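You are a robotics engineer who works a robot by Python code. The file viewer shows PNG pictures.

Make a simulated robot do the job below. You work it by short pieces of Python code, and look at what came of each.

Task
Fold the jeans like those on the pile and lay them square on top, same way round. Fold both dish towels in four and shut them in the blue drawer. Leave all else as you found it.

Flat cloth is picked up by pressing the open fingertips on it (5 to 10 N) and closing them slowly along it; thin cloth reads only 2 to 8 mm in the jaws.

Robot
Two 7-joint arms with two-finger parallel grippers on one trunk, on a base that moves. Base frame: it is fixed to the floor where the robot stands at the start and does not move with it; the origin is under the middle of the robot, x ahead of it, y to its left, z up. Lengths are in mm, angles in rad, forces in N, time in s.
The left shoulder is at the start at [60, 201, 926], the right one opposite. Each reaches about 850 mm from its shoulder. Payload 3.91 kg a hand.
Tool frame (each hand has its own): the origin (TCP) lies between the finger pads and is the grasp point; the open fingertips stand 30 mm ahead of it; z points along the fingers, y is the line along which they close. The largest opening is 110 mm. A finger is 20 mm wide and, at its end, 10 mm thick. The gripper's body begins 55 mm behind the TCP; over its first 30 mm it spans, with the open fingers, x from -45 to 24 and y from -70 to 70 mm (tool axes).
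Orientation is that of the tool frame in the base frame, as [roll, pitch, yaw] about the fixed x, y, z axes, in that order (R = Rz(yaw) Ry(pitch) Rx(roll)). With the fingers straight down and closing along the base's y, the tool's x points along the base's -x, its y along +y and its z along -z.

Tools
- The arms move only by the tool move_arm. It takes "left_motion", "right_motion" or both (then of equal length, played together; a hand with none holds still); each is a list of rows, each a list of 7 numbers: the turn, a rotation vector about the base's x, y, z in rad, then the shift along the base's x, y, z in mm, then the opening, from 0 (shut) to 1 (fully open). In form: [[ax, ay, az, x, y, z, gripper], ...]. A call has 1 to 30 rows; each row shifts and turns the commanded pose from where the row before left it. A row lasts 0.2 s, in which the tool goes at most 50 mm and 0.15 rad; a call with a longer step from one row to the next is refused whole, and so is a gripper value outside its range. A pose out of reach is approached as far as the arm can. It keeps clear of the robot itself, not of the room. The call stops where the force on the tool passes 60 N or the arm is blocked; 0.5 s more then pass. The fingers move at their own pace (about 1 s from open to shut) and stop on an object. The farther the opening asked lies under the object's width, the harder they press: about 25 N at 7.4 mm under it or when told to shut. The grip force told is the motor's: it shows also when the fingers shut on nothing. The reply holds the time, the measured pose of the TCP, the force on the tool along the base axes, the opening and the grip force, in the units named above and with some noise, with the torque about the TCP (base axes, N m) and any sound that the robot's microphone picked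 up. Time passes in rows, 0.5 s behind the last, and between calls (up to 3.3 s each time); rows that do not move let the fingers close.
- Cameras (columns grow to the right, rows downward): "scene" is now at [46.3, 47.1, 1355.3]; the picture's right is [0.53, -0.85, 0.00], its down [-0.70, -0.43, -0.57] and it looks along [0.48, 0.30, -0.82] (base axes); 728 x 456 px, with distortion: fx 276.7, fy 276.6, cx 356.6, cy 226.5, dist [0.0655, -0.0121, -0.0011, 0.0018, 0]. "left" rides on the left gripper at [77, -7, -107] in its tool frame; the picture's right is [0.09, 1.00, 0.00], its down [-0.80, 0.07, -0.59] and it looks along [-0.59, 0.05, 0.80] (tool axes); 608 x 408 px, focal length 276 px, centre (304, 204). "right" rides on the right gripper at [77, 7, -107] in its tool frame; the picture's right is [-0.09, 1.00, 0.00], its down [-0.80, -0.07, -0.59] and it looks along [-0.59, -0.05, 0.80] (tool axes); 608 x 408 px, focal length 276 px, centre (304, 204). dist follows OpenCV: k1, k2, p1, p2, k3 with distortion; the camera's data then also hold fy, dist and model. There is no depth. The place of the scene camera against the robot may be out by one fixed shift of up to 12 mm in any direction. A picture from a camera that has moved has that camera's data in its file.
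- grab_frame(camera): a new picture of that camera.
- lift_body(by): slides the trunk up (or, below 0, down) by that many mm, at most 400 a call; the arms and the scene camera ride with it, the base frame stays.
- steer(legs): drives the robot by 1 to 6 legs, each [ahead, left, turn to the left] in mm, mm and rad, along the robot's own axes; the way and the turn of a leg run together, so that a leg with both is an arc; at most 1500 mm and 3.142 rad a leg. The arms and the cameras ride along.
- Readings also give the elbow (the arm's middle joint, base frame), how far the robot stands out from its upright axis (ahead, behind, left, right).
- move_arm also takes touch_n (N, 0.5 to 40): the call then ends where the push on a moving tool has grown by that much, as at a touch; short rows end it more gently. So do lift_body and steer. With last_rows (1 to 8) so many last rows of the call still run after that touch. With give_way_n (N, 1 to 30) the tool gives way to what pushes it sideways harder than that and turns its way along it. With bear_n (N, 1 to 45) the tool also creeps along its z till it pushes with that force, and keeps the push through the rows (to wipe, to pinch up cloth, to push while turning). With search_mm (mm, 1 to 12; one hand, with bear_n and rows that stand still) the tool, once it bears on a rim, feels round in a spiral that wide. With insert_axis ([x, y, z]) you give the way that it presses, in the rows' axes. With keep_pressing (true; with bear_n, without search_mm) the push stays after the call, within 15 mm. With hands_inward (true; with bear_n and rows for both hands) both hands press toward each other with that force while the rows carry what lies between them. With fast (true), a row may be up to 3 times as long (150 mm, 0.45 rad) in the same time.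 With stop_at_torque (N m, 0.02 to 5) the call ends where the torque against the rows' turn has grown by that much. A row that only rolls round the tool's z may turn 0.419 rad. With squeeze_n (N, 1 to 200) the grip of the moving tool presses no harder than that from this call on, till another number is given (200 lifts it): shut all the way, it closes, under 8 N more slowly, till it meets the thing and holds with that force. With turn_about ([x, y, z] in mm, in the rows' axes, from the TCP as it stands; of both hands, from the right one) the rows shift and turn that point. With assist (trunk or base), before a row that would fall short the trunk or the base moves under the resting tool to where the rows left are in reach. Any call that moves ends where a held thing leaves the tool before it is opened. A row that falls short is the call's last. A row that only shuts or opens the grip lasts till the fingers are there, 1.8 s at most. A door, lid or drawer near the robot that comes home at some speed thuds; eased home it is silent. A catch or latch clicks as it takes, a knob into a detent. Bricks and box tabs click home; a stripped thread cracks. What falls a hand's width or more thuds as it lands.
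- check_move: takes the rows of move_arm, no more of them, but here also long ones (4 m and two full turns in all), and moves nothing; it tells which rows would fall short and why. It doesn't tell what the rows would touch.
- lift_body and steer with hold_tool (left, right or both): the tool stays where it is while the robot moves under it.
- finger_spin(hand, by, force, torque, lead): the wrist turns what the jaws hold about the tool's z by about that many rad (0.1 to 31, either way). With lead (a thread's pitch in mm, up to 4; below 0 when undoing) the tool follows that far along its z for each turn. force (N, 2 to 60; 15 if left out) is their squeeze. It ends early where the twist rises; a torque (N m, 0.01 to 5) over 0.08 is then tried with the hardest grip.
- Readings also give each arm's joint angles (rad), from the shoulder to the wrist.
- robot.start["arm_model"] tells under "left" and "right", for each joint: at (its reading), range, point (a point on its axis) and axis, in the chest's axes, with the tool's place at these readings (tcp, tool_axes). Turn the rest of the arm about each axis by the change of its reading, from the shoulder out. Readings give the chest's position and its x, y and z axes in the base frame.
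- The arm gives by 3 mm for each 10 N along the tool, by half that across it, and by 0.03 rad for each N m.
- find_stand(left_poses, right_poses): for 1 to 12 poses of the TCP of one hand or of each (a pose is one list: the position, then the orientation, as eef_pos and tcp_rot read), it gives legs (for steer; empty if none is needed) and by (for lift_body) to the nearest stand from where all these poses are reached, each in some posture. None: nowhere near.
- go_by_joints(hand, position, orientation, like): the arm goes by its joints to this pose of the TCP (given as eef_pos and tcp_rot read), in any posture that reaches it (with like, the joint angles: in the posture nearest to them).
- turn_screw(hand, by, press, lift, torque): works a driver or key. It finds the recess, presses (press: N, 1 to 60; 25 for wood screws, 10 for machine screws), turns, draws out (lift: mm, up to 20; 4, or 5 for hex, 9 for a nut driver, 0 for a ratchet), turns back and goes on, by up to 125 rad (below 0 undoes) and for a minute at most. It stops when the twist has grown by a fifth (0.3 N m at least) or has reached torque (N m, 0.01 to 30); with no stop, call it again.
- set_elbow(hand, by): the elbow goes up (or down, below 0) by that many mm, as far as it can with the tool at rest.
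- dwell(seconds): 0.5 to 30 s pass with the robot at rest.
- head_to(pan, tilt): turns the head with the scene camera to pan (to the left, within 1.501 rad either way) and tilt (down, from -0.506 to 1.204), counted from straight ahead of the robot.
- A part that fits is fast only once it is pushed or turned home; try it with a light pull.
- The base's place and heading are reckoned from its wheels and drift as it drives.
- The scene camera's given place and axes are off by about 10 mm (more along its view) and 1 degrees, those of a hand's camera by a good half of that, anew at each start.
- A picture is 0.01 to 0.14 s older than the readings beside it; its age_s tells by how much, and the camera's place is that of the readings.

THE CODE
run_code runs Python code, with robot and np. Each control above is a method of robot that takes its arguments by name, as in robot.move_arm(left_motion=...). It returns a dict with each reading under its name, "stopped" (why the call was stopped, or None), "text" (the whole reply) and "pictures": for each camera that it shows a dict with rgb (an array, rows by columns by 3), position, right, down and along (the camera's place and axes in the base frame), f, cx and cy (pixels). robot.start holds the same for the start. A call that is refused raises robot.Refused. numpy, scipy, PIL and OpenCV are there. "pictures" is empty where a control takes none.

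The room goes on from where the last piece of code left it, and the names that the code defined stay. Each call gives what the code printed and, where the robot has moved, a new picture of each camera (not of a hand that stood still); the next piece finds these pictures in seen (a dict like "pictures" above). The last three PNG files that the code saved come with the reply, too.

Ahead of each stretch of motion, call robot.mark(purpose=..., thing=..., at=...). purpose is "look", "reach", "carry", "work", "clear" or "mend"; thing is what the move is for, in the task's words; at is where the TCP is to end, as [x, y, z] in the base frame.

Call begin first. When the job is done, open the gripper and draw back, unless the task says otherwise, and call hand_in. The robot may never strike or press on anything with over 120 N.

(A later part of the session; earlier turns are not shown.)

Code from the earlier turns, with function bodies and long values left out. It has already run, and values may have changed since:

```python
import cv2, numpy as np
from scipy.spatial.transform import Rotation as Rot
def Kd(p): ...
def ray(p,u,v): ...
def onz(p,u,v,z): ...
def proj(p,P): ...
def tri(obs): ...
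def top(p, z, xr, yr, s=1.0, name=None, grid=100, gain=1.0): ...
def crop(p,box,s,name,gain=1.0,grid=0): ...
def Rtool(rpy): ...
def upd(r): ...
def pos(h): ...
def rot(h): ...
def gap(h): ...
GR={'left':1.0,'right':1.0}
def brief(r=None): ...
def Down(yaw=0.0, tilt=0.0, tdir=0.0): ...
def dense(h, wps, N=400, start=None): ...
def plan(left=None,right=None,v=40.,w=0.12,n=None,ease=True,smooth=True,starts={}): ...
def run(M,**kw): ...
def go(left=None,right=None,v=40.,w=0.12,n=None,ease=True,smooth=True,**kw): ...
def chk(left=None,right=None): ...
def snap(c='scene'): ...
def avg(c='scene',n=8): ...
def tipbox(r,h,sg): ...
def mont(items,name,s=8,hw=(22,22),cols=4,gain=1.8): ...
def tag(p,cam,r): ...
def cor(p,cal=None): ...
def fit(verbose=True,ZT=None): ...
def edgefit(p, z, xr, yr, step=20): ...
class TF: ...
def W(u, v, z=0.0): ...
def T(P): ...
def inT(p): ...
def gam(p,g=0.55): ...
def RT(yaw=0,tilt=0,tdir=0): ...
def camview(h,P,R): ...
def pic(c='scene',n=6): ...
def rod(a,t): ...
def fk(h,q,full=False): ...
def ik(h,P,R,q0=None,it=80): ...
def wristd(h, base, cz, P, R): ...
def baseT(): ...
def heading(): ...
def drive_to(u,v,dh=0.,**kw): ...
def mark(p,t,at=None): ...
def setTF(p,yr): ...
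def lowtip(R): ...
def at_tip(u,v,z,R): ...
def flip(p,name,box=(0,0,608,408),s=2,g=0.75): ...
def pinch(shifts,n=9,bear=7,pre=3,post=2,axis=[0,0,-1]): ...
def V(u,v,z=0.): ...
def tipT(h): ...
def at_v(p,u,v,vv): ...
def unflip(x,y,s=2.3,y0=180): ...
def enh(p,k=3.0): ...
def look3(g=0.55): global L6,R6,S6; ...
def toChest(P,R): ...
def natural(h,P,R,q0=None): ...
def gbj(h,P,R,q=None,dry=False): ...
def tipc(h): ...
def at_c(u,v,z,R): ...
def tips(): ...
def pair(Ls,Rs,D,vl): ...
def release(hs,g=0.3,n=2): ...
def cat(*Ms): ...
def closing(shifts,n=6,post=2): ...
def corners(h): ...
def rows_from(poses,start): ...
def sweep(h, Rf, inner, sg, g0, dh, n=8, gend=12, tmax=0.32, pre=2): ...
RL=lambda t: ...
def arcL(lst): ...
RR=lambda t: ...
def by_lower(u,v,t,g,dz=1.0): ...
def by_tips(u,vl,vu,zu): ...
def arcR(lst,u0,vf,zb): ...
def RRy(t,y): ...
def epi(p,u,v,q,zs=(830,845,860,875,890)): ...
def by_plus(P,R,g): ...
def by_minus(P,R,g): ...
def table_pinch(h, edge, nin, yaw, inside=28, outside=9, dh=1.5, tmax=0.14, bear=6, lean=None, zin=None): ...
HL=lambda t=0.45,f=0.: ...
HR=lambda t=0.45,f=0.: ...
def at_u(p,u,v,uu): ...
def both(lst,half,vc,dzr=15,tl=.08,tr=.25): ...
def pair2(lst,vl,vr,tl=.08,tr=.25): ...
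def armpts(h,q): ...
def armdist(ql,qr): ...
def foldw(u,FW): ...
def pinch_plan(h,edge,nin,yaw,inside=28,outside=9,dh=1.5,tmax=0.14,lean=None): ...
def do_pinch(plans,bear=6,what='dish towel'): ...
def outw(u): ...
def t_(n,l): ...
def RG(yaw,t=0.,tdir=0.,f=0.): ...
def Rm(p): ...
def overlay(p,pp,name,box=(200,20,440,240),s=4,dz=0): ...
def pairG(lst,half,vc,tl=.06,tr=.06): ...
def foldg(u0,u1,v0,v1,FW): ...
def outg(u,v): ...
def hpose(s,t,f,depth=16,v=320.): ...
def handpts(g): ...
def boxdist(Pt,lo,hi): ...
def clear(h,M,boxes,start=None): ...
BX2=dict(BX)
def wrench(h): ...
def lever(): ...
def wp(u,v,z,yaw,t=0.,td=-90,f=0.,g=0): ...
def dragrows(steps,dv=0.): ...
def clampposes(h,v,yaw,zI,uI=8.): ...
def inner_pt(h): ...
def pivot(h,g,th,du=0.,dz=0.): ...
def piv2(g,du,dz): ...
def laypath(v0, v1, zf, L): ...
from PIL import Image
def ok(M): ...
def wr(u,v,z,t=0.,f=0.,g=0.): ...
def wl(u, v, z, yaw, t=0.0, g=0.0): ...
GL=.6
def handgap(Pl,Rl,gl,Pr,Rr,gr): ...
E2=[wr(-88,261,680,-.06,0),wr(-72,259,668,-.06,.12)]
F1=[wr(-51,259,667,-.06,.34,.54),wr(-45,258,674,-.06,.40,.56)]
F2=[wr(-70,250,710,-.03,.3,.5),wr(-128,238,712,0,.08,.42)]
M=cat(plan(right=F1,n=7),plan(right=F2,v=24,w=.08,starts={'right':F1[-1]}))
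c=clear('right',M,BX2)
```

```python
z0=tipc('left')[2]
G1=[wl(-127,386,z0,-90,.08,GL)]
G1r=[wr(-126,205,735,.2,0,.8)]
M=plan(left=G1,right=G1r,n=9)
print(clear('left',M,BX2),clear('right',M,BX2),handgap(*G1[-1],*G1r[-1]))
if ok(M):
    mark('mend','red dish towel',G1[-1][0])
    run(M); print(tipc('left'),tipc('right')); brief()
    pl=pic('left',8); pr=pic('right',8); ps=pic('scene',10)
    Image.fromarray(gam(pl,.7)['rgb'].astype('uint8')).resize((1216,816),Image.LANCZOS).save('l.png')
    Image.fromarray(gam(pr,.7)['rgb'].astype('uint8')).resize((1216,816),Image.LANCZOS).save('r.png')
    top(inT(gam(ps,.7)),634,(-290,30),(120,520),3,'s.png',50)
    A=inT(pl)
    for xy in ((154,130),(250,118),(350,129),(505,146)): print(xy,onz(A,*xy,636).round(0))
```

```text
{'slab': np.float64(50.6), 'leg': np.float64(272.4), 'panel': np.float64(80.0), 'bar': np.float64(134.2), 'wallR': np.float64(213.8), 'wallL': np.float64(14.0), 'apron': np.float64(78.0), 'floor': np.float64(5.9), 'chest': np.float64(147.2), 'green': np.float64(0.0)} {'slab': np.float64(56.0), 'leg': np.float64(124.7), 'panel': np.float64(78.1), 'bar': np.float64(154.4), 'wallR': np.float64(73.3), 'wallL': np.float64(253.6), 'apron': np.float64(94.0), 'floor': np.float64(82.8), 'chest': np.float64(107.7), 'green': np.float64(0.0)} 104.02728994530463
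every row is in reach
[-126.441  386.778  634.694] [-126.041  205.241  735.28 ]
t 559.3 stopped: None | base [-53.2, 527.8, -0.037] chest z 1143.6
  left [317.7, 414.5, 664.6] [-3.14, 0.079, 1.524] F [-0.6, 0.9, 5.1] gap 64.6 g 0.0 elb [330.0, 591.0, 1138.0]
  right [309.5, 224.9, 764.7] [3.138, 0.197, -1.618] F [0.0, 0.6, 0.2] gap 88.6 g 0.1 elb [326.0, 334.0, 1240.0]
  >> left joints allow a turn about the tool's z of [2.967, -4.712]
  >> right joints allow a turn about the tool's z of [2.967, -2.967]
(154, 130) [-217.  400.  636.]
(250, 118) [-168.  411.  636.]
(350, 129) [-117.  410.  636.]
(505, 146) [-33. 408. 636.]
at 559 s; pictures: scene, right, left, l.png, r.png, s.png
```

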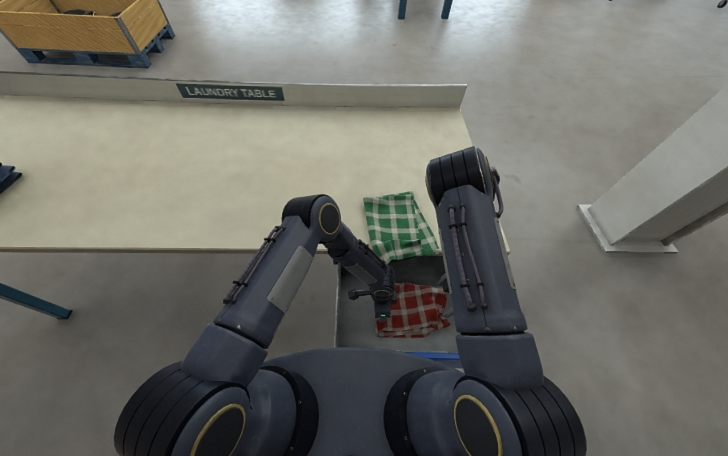

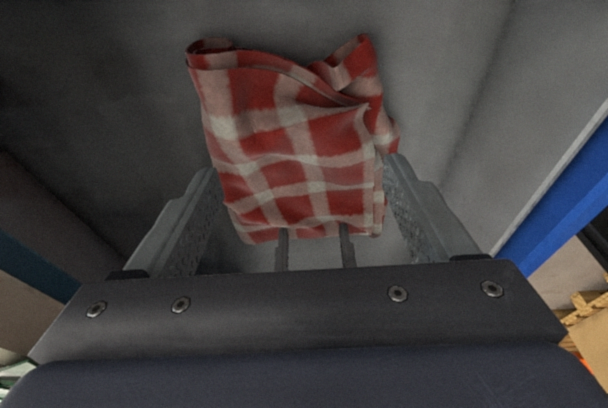

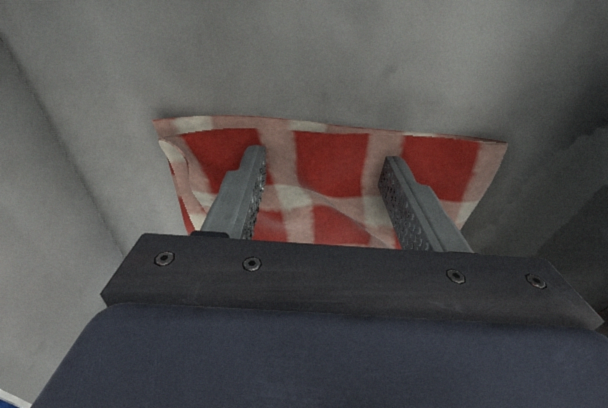

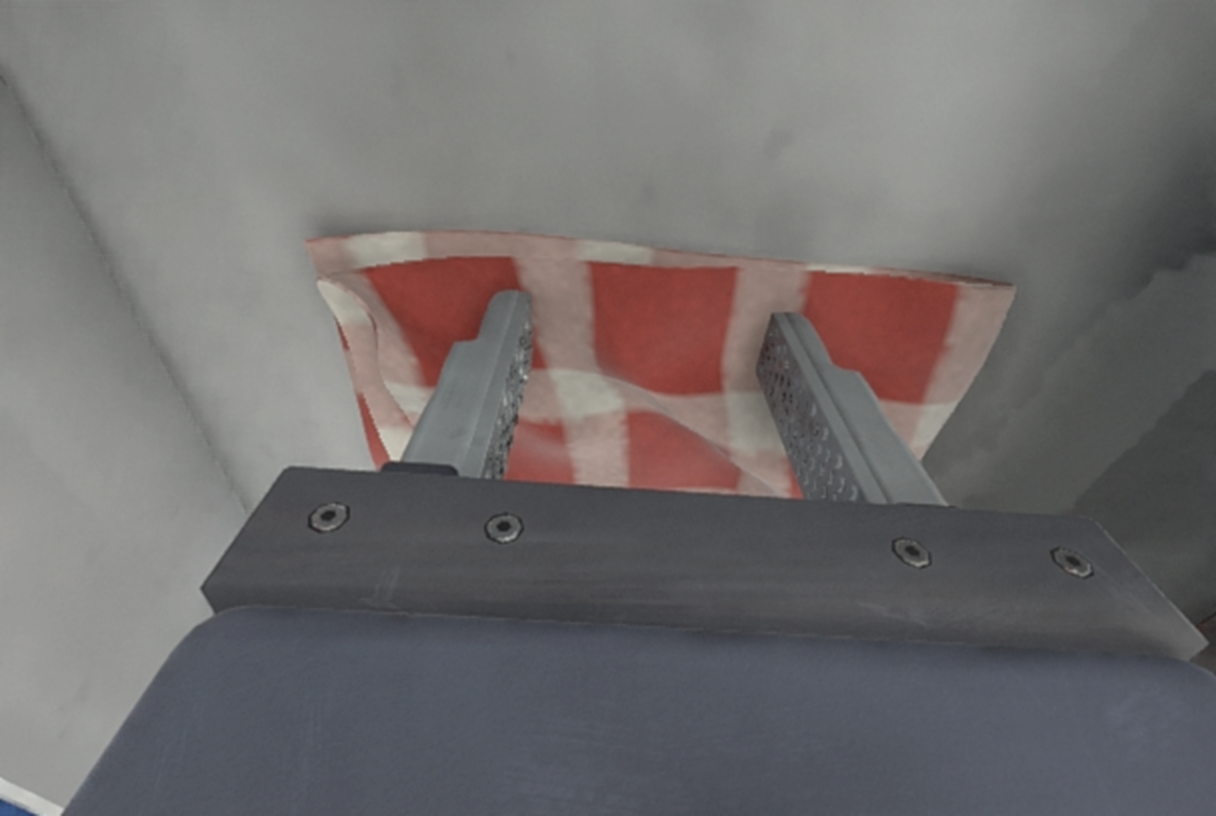

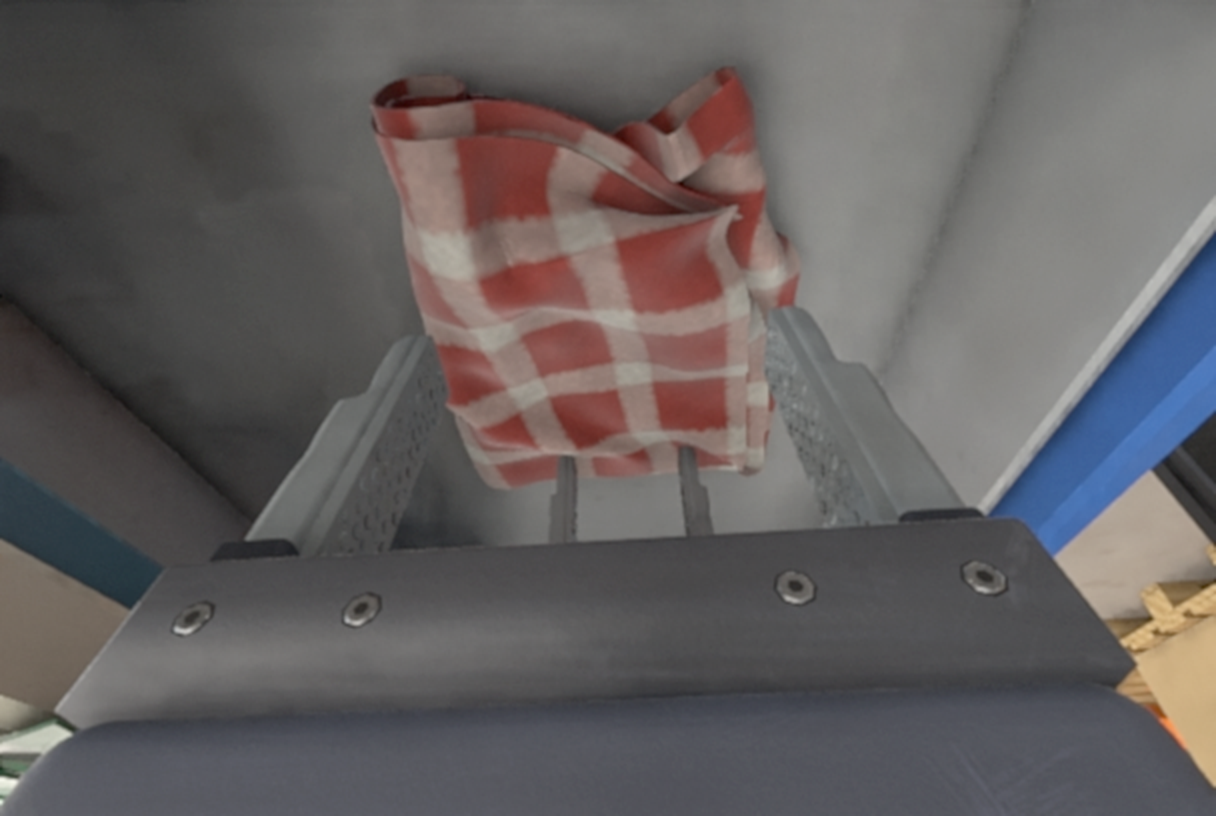

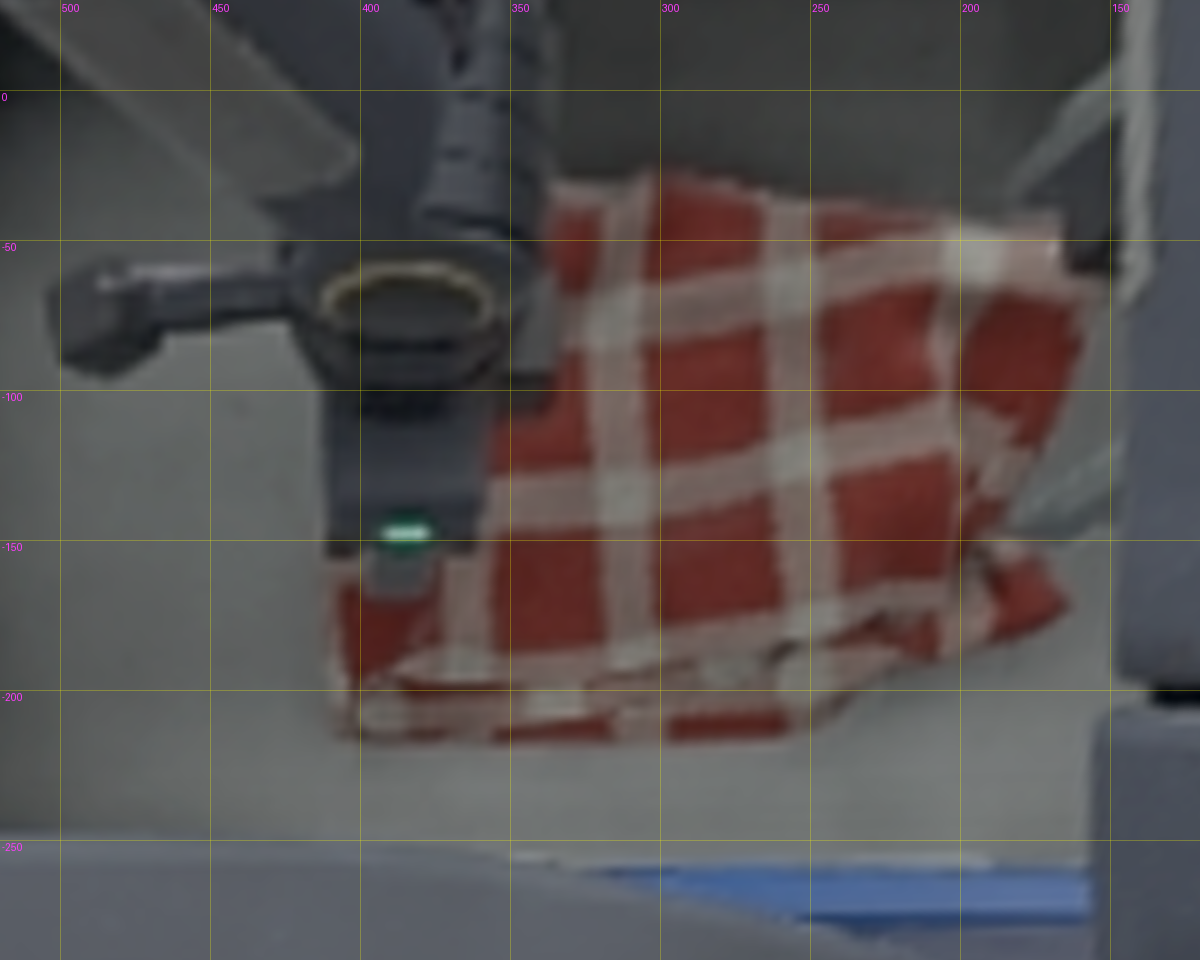

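```python
def wsc(u,vL,zL,t,gmm):   # left hand, closing along v, fingers toward -v; (vL,zL) = inner tip edge of the lower finger
    return wp(u,vL-gmm/2*np.cos(t),zL+gmm/2*np.sin(t),0,t,-90,0,gmm/110)
GRr=96/110
Hl=[wl(-127,392,690,-85,.08,.62),wp(-126,410,745,-45,.3,-90,0,.63),wsc(-125,435,740,.6,70)]
Hr=[wr(-126,225,728,.28,0,.84),wr(-125,280,700,.4,0,GRr),wr(-125,328,655,.45,0,GRr)]
M=plan(left=Hl,right=Hr,v=40,w=.13)
def track(M,h):
    P,R=pos(h),rot(h); out=[]
    for r in M[h+'_motion']:
        P=P+r[3:6]; R=Rot.from_rotvec(r[:3])*R; out.append((P,R,r[6]))
    return out
def hgap(M):
    n=len(next(iter(M.values())))
    L=track(M,'left') if 'left_motion' in M else [(pos('left'),rot('left'),gap('left')/110)]*n
    Rr=track(M,'right') if 'right_motion' in M else [(pos('right'),rot('right'),gap('right')/110)]*n
    return [round(float(handgap(*a,*b))) for a,b in zip(L,Rr)]
fl=lambda c:{k:float(v) for k,v in c.items() if v<40}
print(len(M['left_motion']),fl(clear('left',M,BX2)),fl(clear('right',M,BX2)),hgap(M))
# later poses
for vL in (405,372):
    q=wsc(-125,vL,637,.62,70); print(vL,handgap(*q,*wr(-125,308,638,.45,0,.5)), fl(clear('left',{'left_motion':[[0,0,0,0,0,0,q[2]]]},BX2,q[:2])))
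ok(M)
```

```text
16 {'floor': 27.9, 'green': 0.0} {'wallR': 38.7, 'floor': 22.7, 'green': 0.0} [94, 86, 79, 73, 70, 73, 70, 69, 69, 69, 63, 54, 46, 42, 37, 35]
405 43.14367887007847 {'wallL': 23.0, 'floor': 3.2, 'green': 6.9}
372 16.373217513898023 {'floor': 3.2, 'green': 6.0}
every row is in reach
at 559 s; pictures: scene
```

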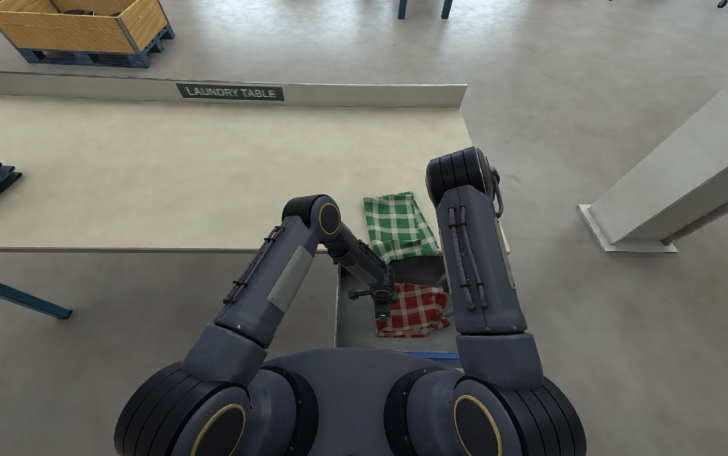

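```python
Hl=[wl(-140,396,685,-85,.08,.62),wp(-156,416,742,-45,.3,-90,0,.63),wsc(-140,440,735,.6,70)]
M=plan(left=Hl,right=Hr,v=40,w=.13)
print(len(M['left_motion']),fl(clear('left',M,BX2)),fl(clear('right',M,BX2)),hgap(M))
if ok(M):
    mark('mend','red dish towel',Hr[-1][0])
    run(M); print(tipc('left'),tipc('right'))
    M=plan(right=[wr(-125,330,642,.45,0,GRr)],n=2); run(M)
    rows=[[0,0,0,0,0,-2,GRr],[0,0,0,0,0,-1,GRr],[0,0,0,0,0,0,GRr],[0,0,0,0,0,0,GRr]]
    gs=np.linspace(GRr,58/110,8)[1:]
    rows+=[[0,0,0,*map(float,V(0,-22/7,0)),float(g)] for g in gs]+[[0,0,0,0,0,0,58/110]]*2
    run({'right_motion':rows},bear_n=6,insert_axis=[0,0,-1],keep_pressing=True); print(tipc('right')); brief()
    pl=pic('left',10); pr=pic('right',8); ps=pic('scene',10); PL_a,PR_a,PS_a=pl,pr,ps
    Image.fromarray(gam(pl,.7)['rgb'].astype('uint8')).resize((1216,816),Image.LANCZOS).save('l.png')
    Image.fromarray(gam(pr,.7)['rgb'].astype('uint8')).resize((1216,816),Image.LANCZOS).save('r.png')
    top(inT(gam(ps,.7)),634,(-290,30),(120,520),3,'s.png',50)
```

```text
16 {'floor': 26.6, 'green': 9.6} {'wallR': 38.7, 'floor': 22.7, 'green': 0.0} [96, 90, 84, 78, 76, 79, 76, 74, 73, 74, 67, 58, 51, 48, 44, 41]
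every row is in reach
[-139.858  410.968  753.384] [-124.553  328.253  654.413]
[-125.868  308.712  638.979]
t 566.7 stopped: None | base [-53.2, 527.8, -0.037] chest z 1144.2
  left [305.2, 454.0, 777.7] [-2.539, 0.002, 3.094] F [-1.1, -0.5, -0.8] gap 70.7 g 0.0 elb [337.0, 664.0, 1244.0]
  right [314.0, 320.9, 665.9] [3.138, 0.457, -1.621] F [-0.2, 1.4, 6.0] gap 57.1 g 0.7 elb [341.0, 318.0, 1149.0]
  >> left_mean force [-1.06, -0.65, -0.9]
  >> right_mean force [-0.19, 1.71, 6.14]
  >> right_still pressing with 6
  >> right joints allow a turn about the tool's z of [3.142, -3.142]
at 567 s; pictures: scene, right, left, l.png, r.png, s.png
```

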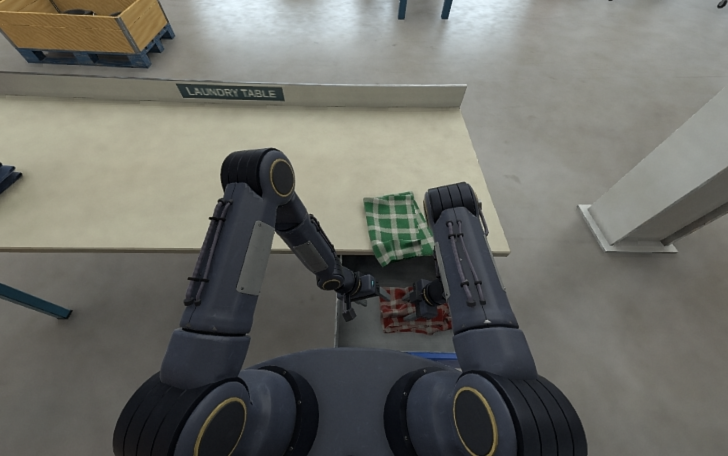

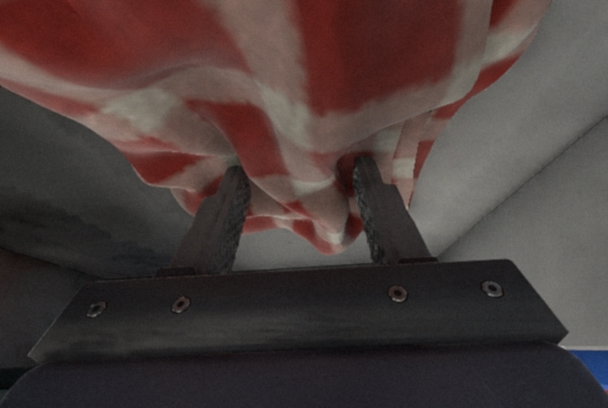

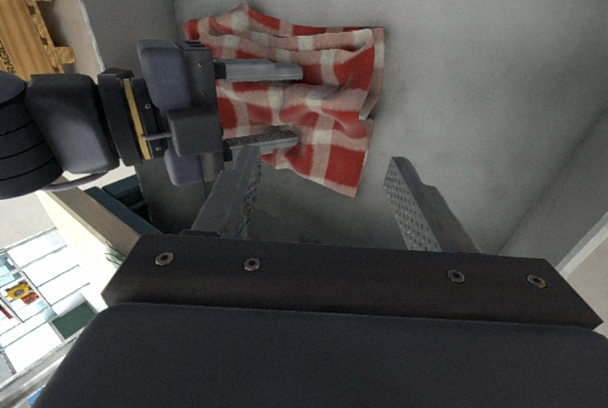

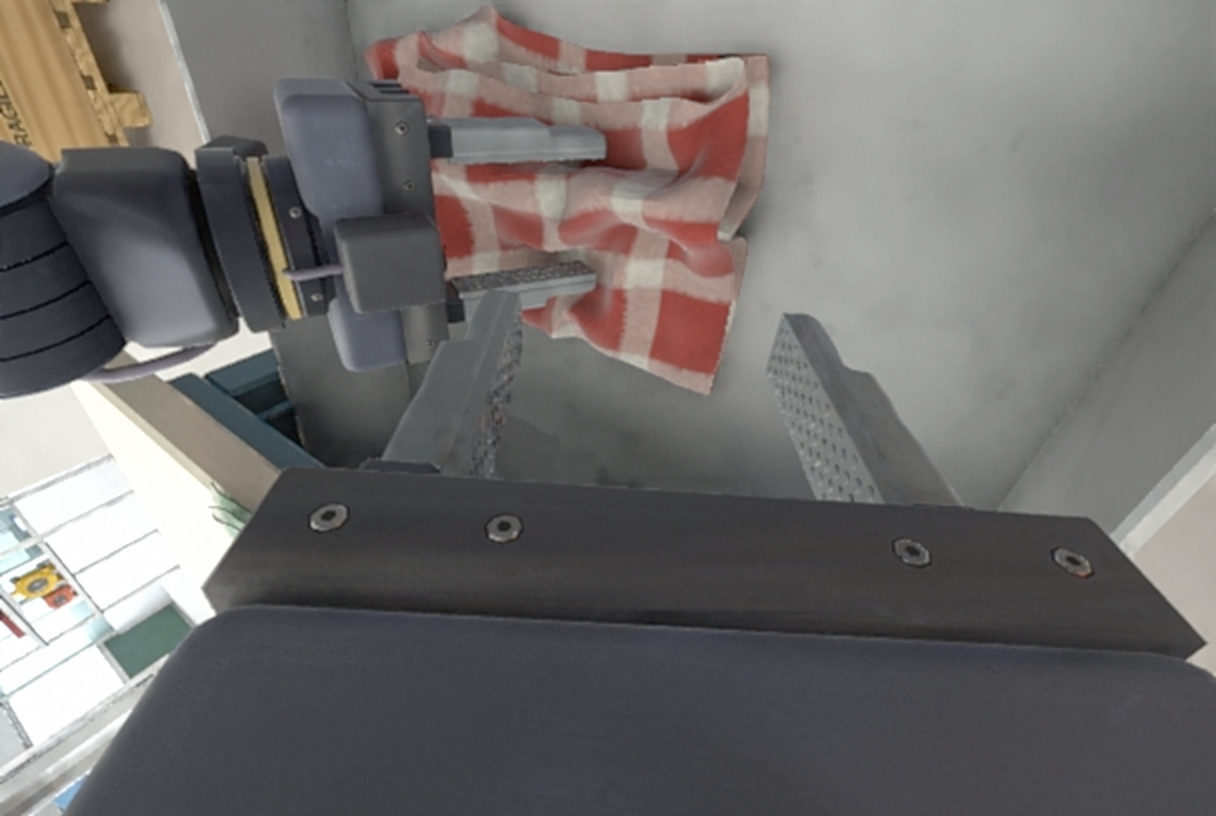

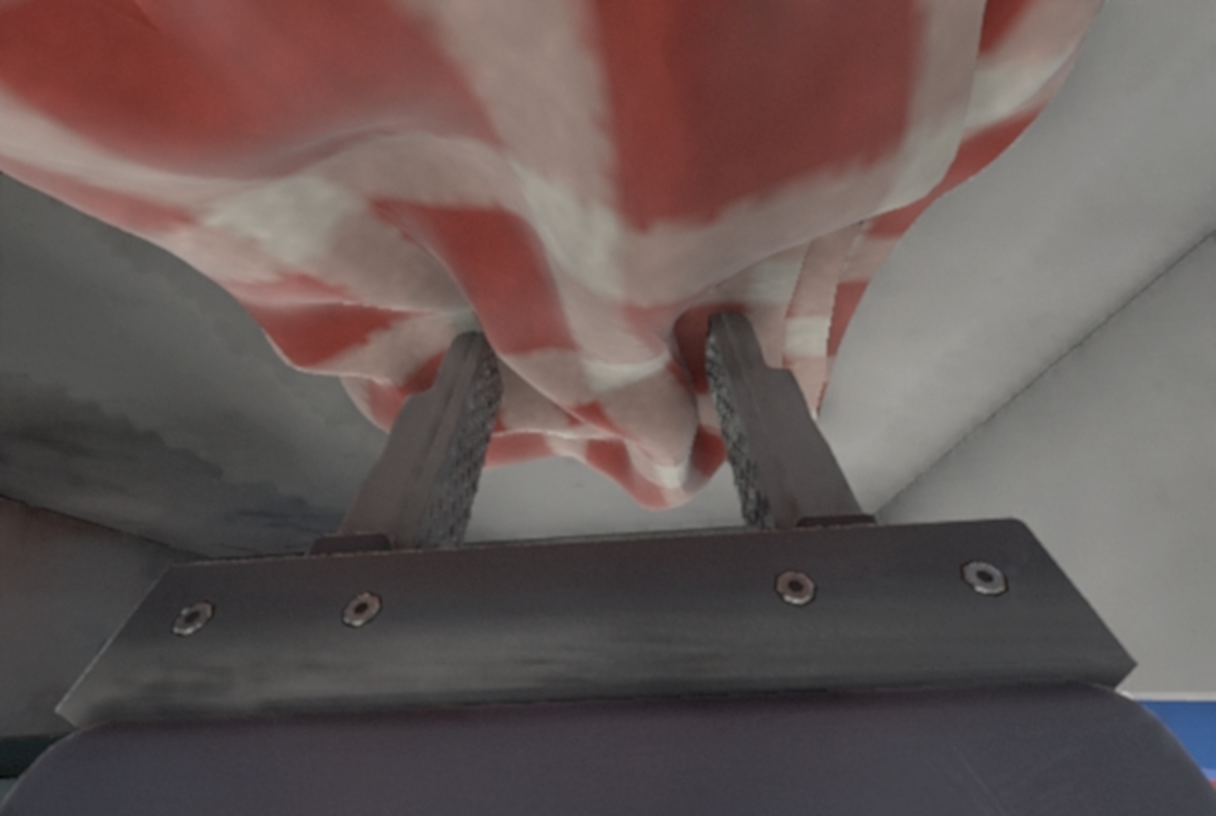

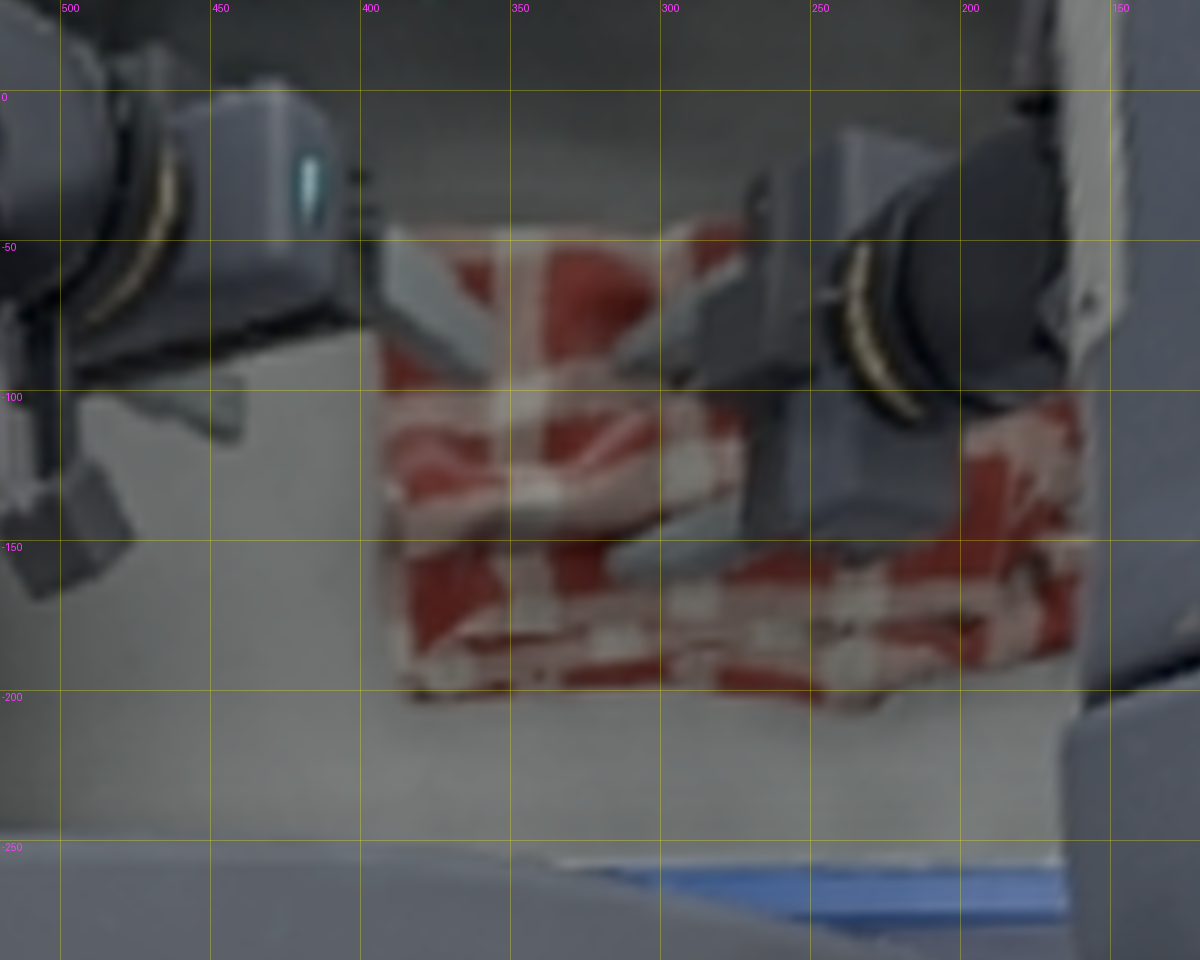

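```python
pl=pic('left',24); PL_a=pl
crop(gam(pl,.7),(300,15,410,205),6,'l.png',grid=10)
crop(gam(PR_a,.7),(230,170,380,270),7,'r.png',grid=10)
A,B,C=inT(pl),inT(PR_a),inT(PS_a); print(A['position'],B['position'])
for xy in ((384,28),(383,60),(382,85),(378,103),(369,118),(360,117),(373,125),(372,140),(356,196),(373,45),(371,80),(365,97)):
    print(xy,at_v(A,*xy,390).round(0),onz(A,*xy,633).round(0))
for xy in ((328,254),(300,236),(275,227),(245,233),(352,240)): print(xy,at_v(B,*xy,383).round(0))
```

```text
[-215.433  475.593  877.03 ] [-134.448  181.847  721.729]
(384, 28) [-204.  390.  650.] [-203.  383.  633.]
(383, 60) [-182.  390.  637.] [-182.  388.  633.]
(382, 85) [-162.  390.  626.] [-163.  393.  633.]
(378, 103) [-146.  390.  625.] [-148.  393.  633.]
(369, 118) [-136.  390.  639.] [-134.  388.  633.]
(360, 117) [-142.  390.  661.] [-132.  379.  633.]
(373, 125) [-125.  390.  624.] [-129.  393.  633.]
(372, 140) [-108.  390.  616.] [-115.  396.  633.]
(356, 196) [-42. 390. 624.] [-49. 393. 633.]
(373, 45) [-194.  390.  665.] [-191.  377.  633.]
(371, 80) [-170.  390.  654.] [-165.  382.  633.]
(365, 97) [-157.  390.  659.] [-151.  380.  633.]
(328, 254) [-140.  383.  660.]
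(300, 236) [-120.  383.  645.]
(275, 227) [-100.  383.  635.]
(245, 233) [-76. 383. 639.]
(352, 240) [-159.  383.  651.]
at 567 s; pictures: l.png, r.png
```

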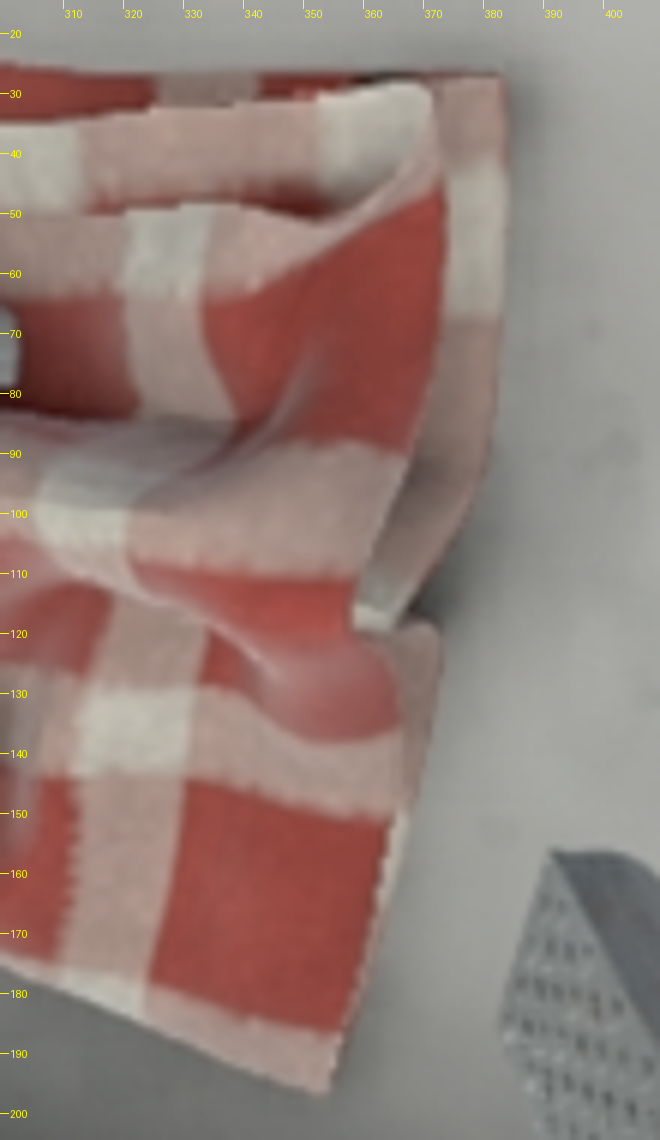

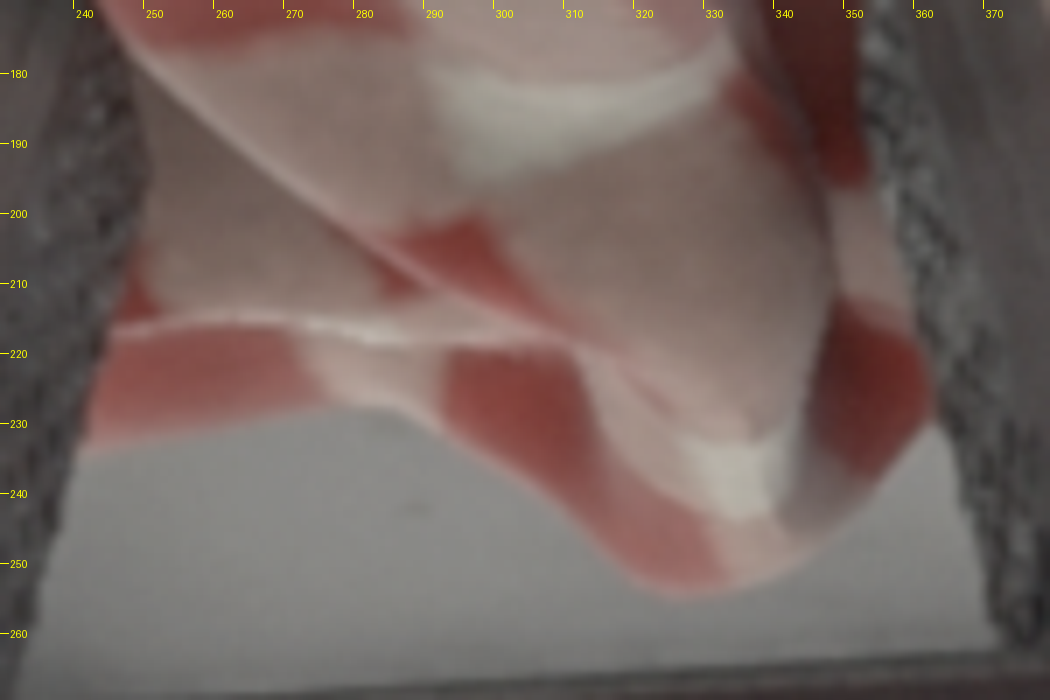

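```python
mark('mend','red dish towel',pos('right'))
gs=np.linspace(58/110,34/110,6)[1:]
run({'right_motion':[[0,0,0,0,0,0,float(g)] for g in gs]+[[0,0,0,0,0,0,34/110]]*2},bear_n=6,insert_axis=[0,0,-1],keep_pressing=True); print(tipc('right')); brief()
pl=pic('left',20); pr=pic('right',10); ps=pic('scene',10); PL_a,PR_a,PS_a=pl,pr,ps
crop(gam(pl,.7),(280,15,420,205),6,'l.png',grid=10)
crop(gam(pr,.7),(230,150,380,275),7,'r.png',grid=10)
top(inT(gam(ps,.7)),634,(-240,0),(280,440),5,'s.png',20)
```

```text
[-125.386  307.942  638.687]
t 569.3 stopped: None | base [-53.2, 527.8, -0.037] chest z 1144.2
  left [305.2, 454.0, 777.7] [-2.539, 0.002, 3.094] F [-1.0, -0.7, -1.0] gap 70.7 g 0.0 elb [337.0, 664.0, 1244.0]
  right [314.4, 320.3, 665.7] [-3.142, 0.45, -1.618] F [-0.9, 0.6, 6.1] gap 33.6 g 0.9 elb [341.0, 319.0, 1149.0]
  >> left_mean force [-1.05, -0.68, -0.88]
  >> right_mean force [-0.67, 0.72, 5.93]
  >> right_still pressing with 6
  >> right joints allow a turn about the tool's z of [3.142, -3.142]
at 569 s; pictures: scene, right, l.png, r.png, s.png
```

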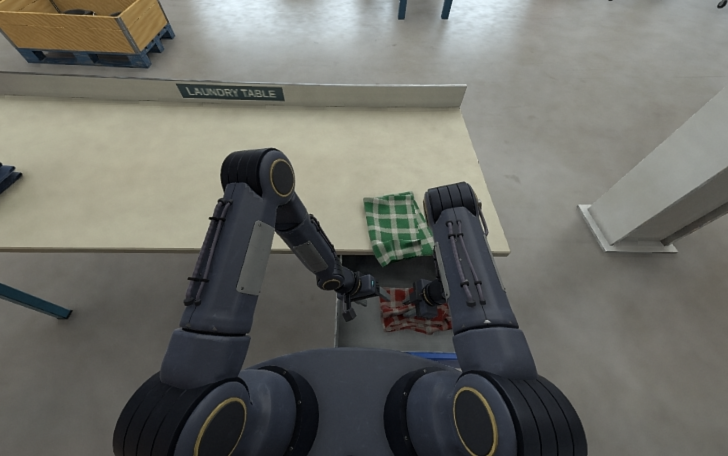

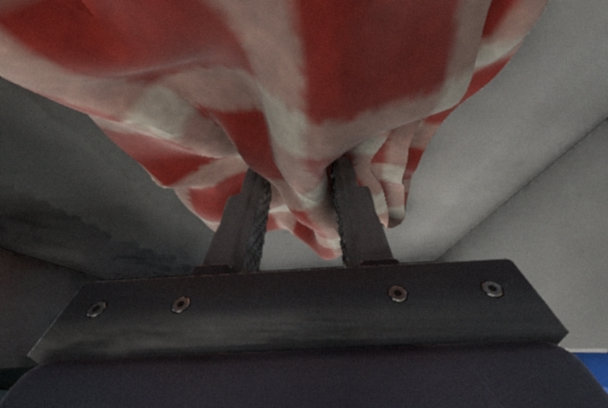

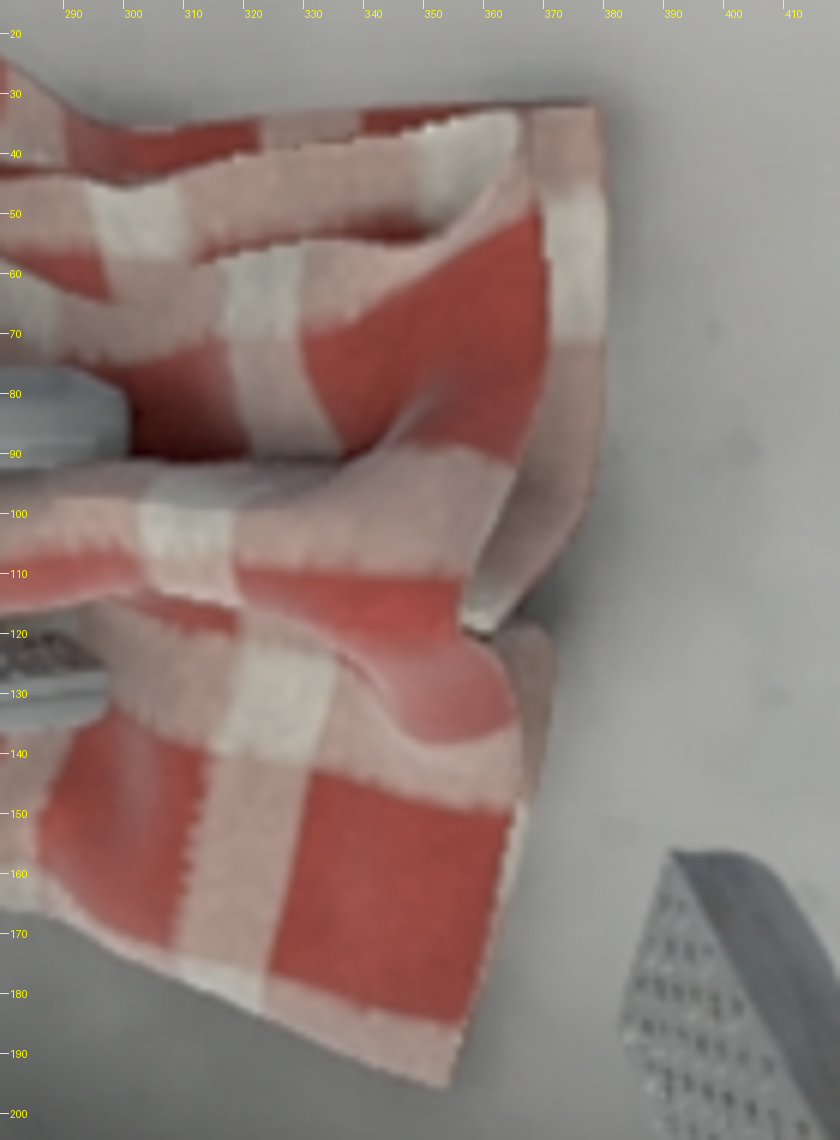

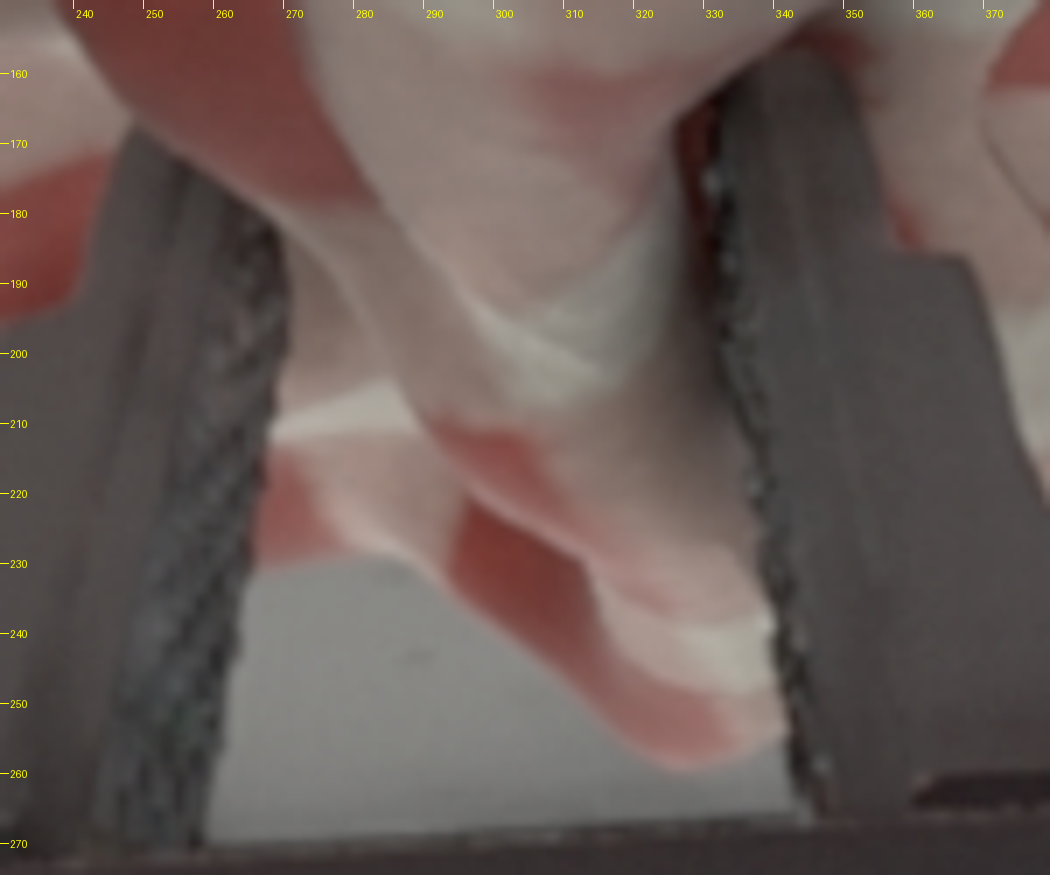

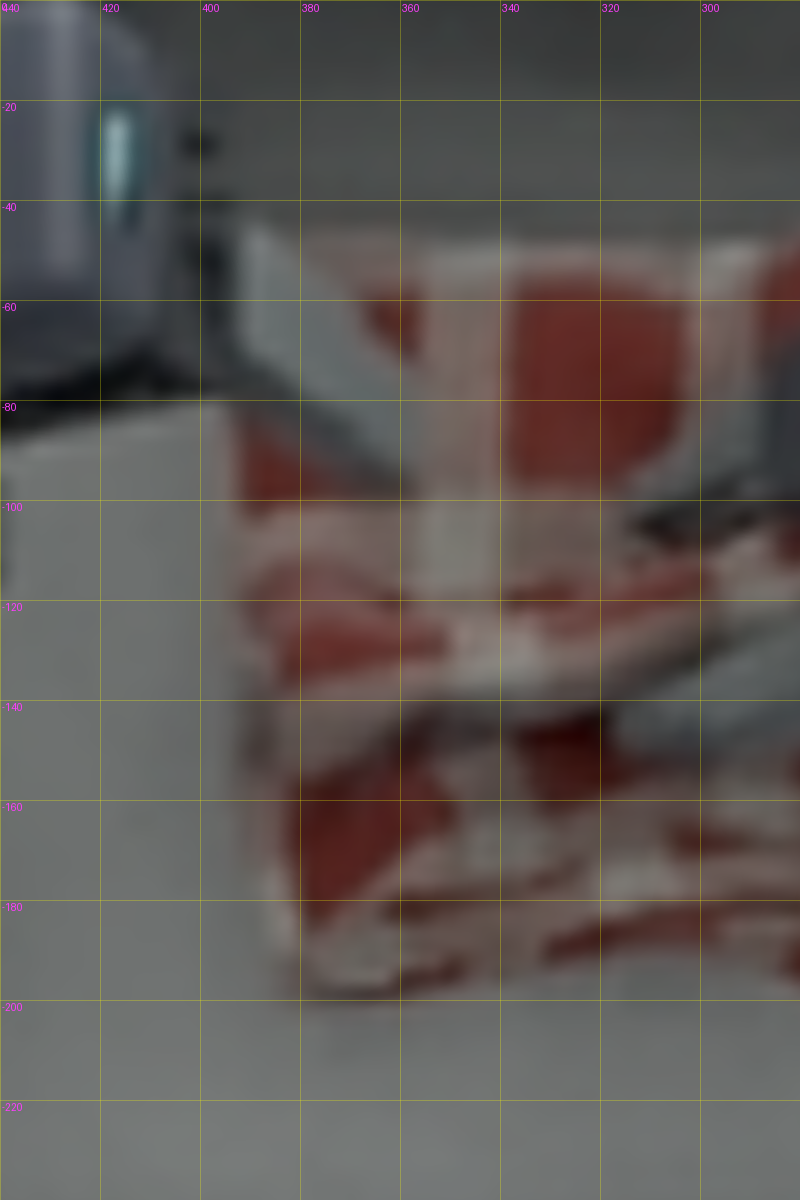

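```python
mark('mend','red dish towel',wr(-125,304,674,.52)[0])
gs=np.linspace(34/110,0,6)[1:]
run({'right_motion':[[0,0,0,0,0,0,float(g)] for g in gs]+[[0,0,0,0,0,0,0.]]*2},bear_n=6,insert_axis=[0,0,-1]); print(gap('right'))
GR['right']=0.
M=plan(right=[wr(-125,305,674,.52)],n=5); print(hgap(M),fl(clear('right',M,BX2)))
if ok(M):
    run(M); print(tipc('right')); brief()
pl=pic('left',20); pr=pic('right',10); ps=pic('scene',10); PL_a,PR_a,PS_a=pl,pr,ps
crop(gam(pl,.7),(260,15,420,205),6,'l.png',grid=10)
Image.fromarray(gam(pr,.7)['rgb'].astype('uint8')).resize((1216,816),Image.LANCZOS).save('r.png')
top(inT(gam(ps,.7)),634,(-240,0),(280,440),5,'s.png',20)
```

```text
8.2
[62, 65, 69, 72, 72] {'wallR': 24.3, 'floor': 10.6, 'green': 0.0}
every row is in reach
[-124.594  305.084  673.195]
t 573.3 stopped: None | base [-53.2, 527.8, -0.037] chest z 1144.2
  left [305.3, 453.8, 777.8] [-2.539, 0.002, 3.094] F [-1.1, -0.7, -0.7] gap 70.7 g 0.1 elb [337.0, 664.0, 1244.0]
  right [315.0, 315.5, 699.2] [-3.142, 0.522, -1.616] F [-0.3, 0.4, -0.3] gap 7.0 g 15.4 elb [339.0, 305.0, 1175.0]
  >> right joints allow a turn about the tool's z of [3.142, -3.142]
at 573 s; pictures: scene, right, l.png, r.png, s.png
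```

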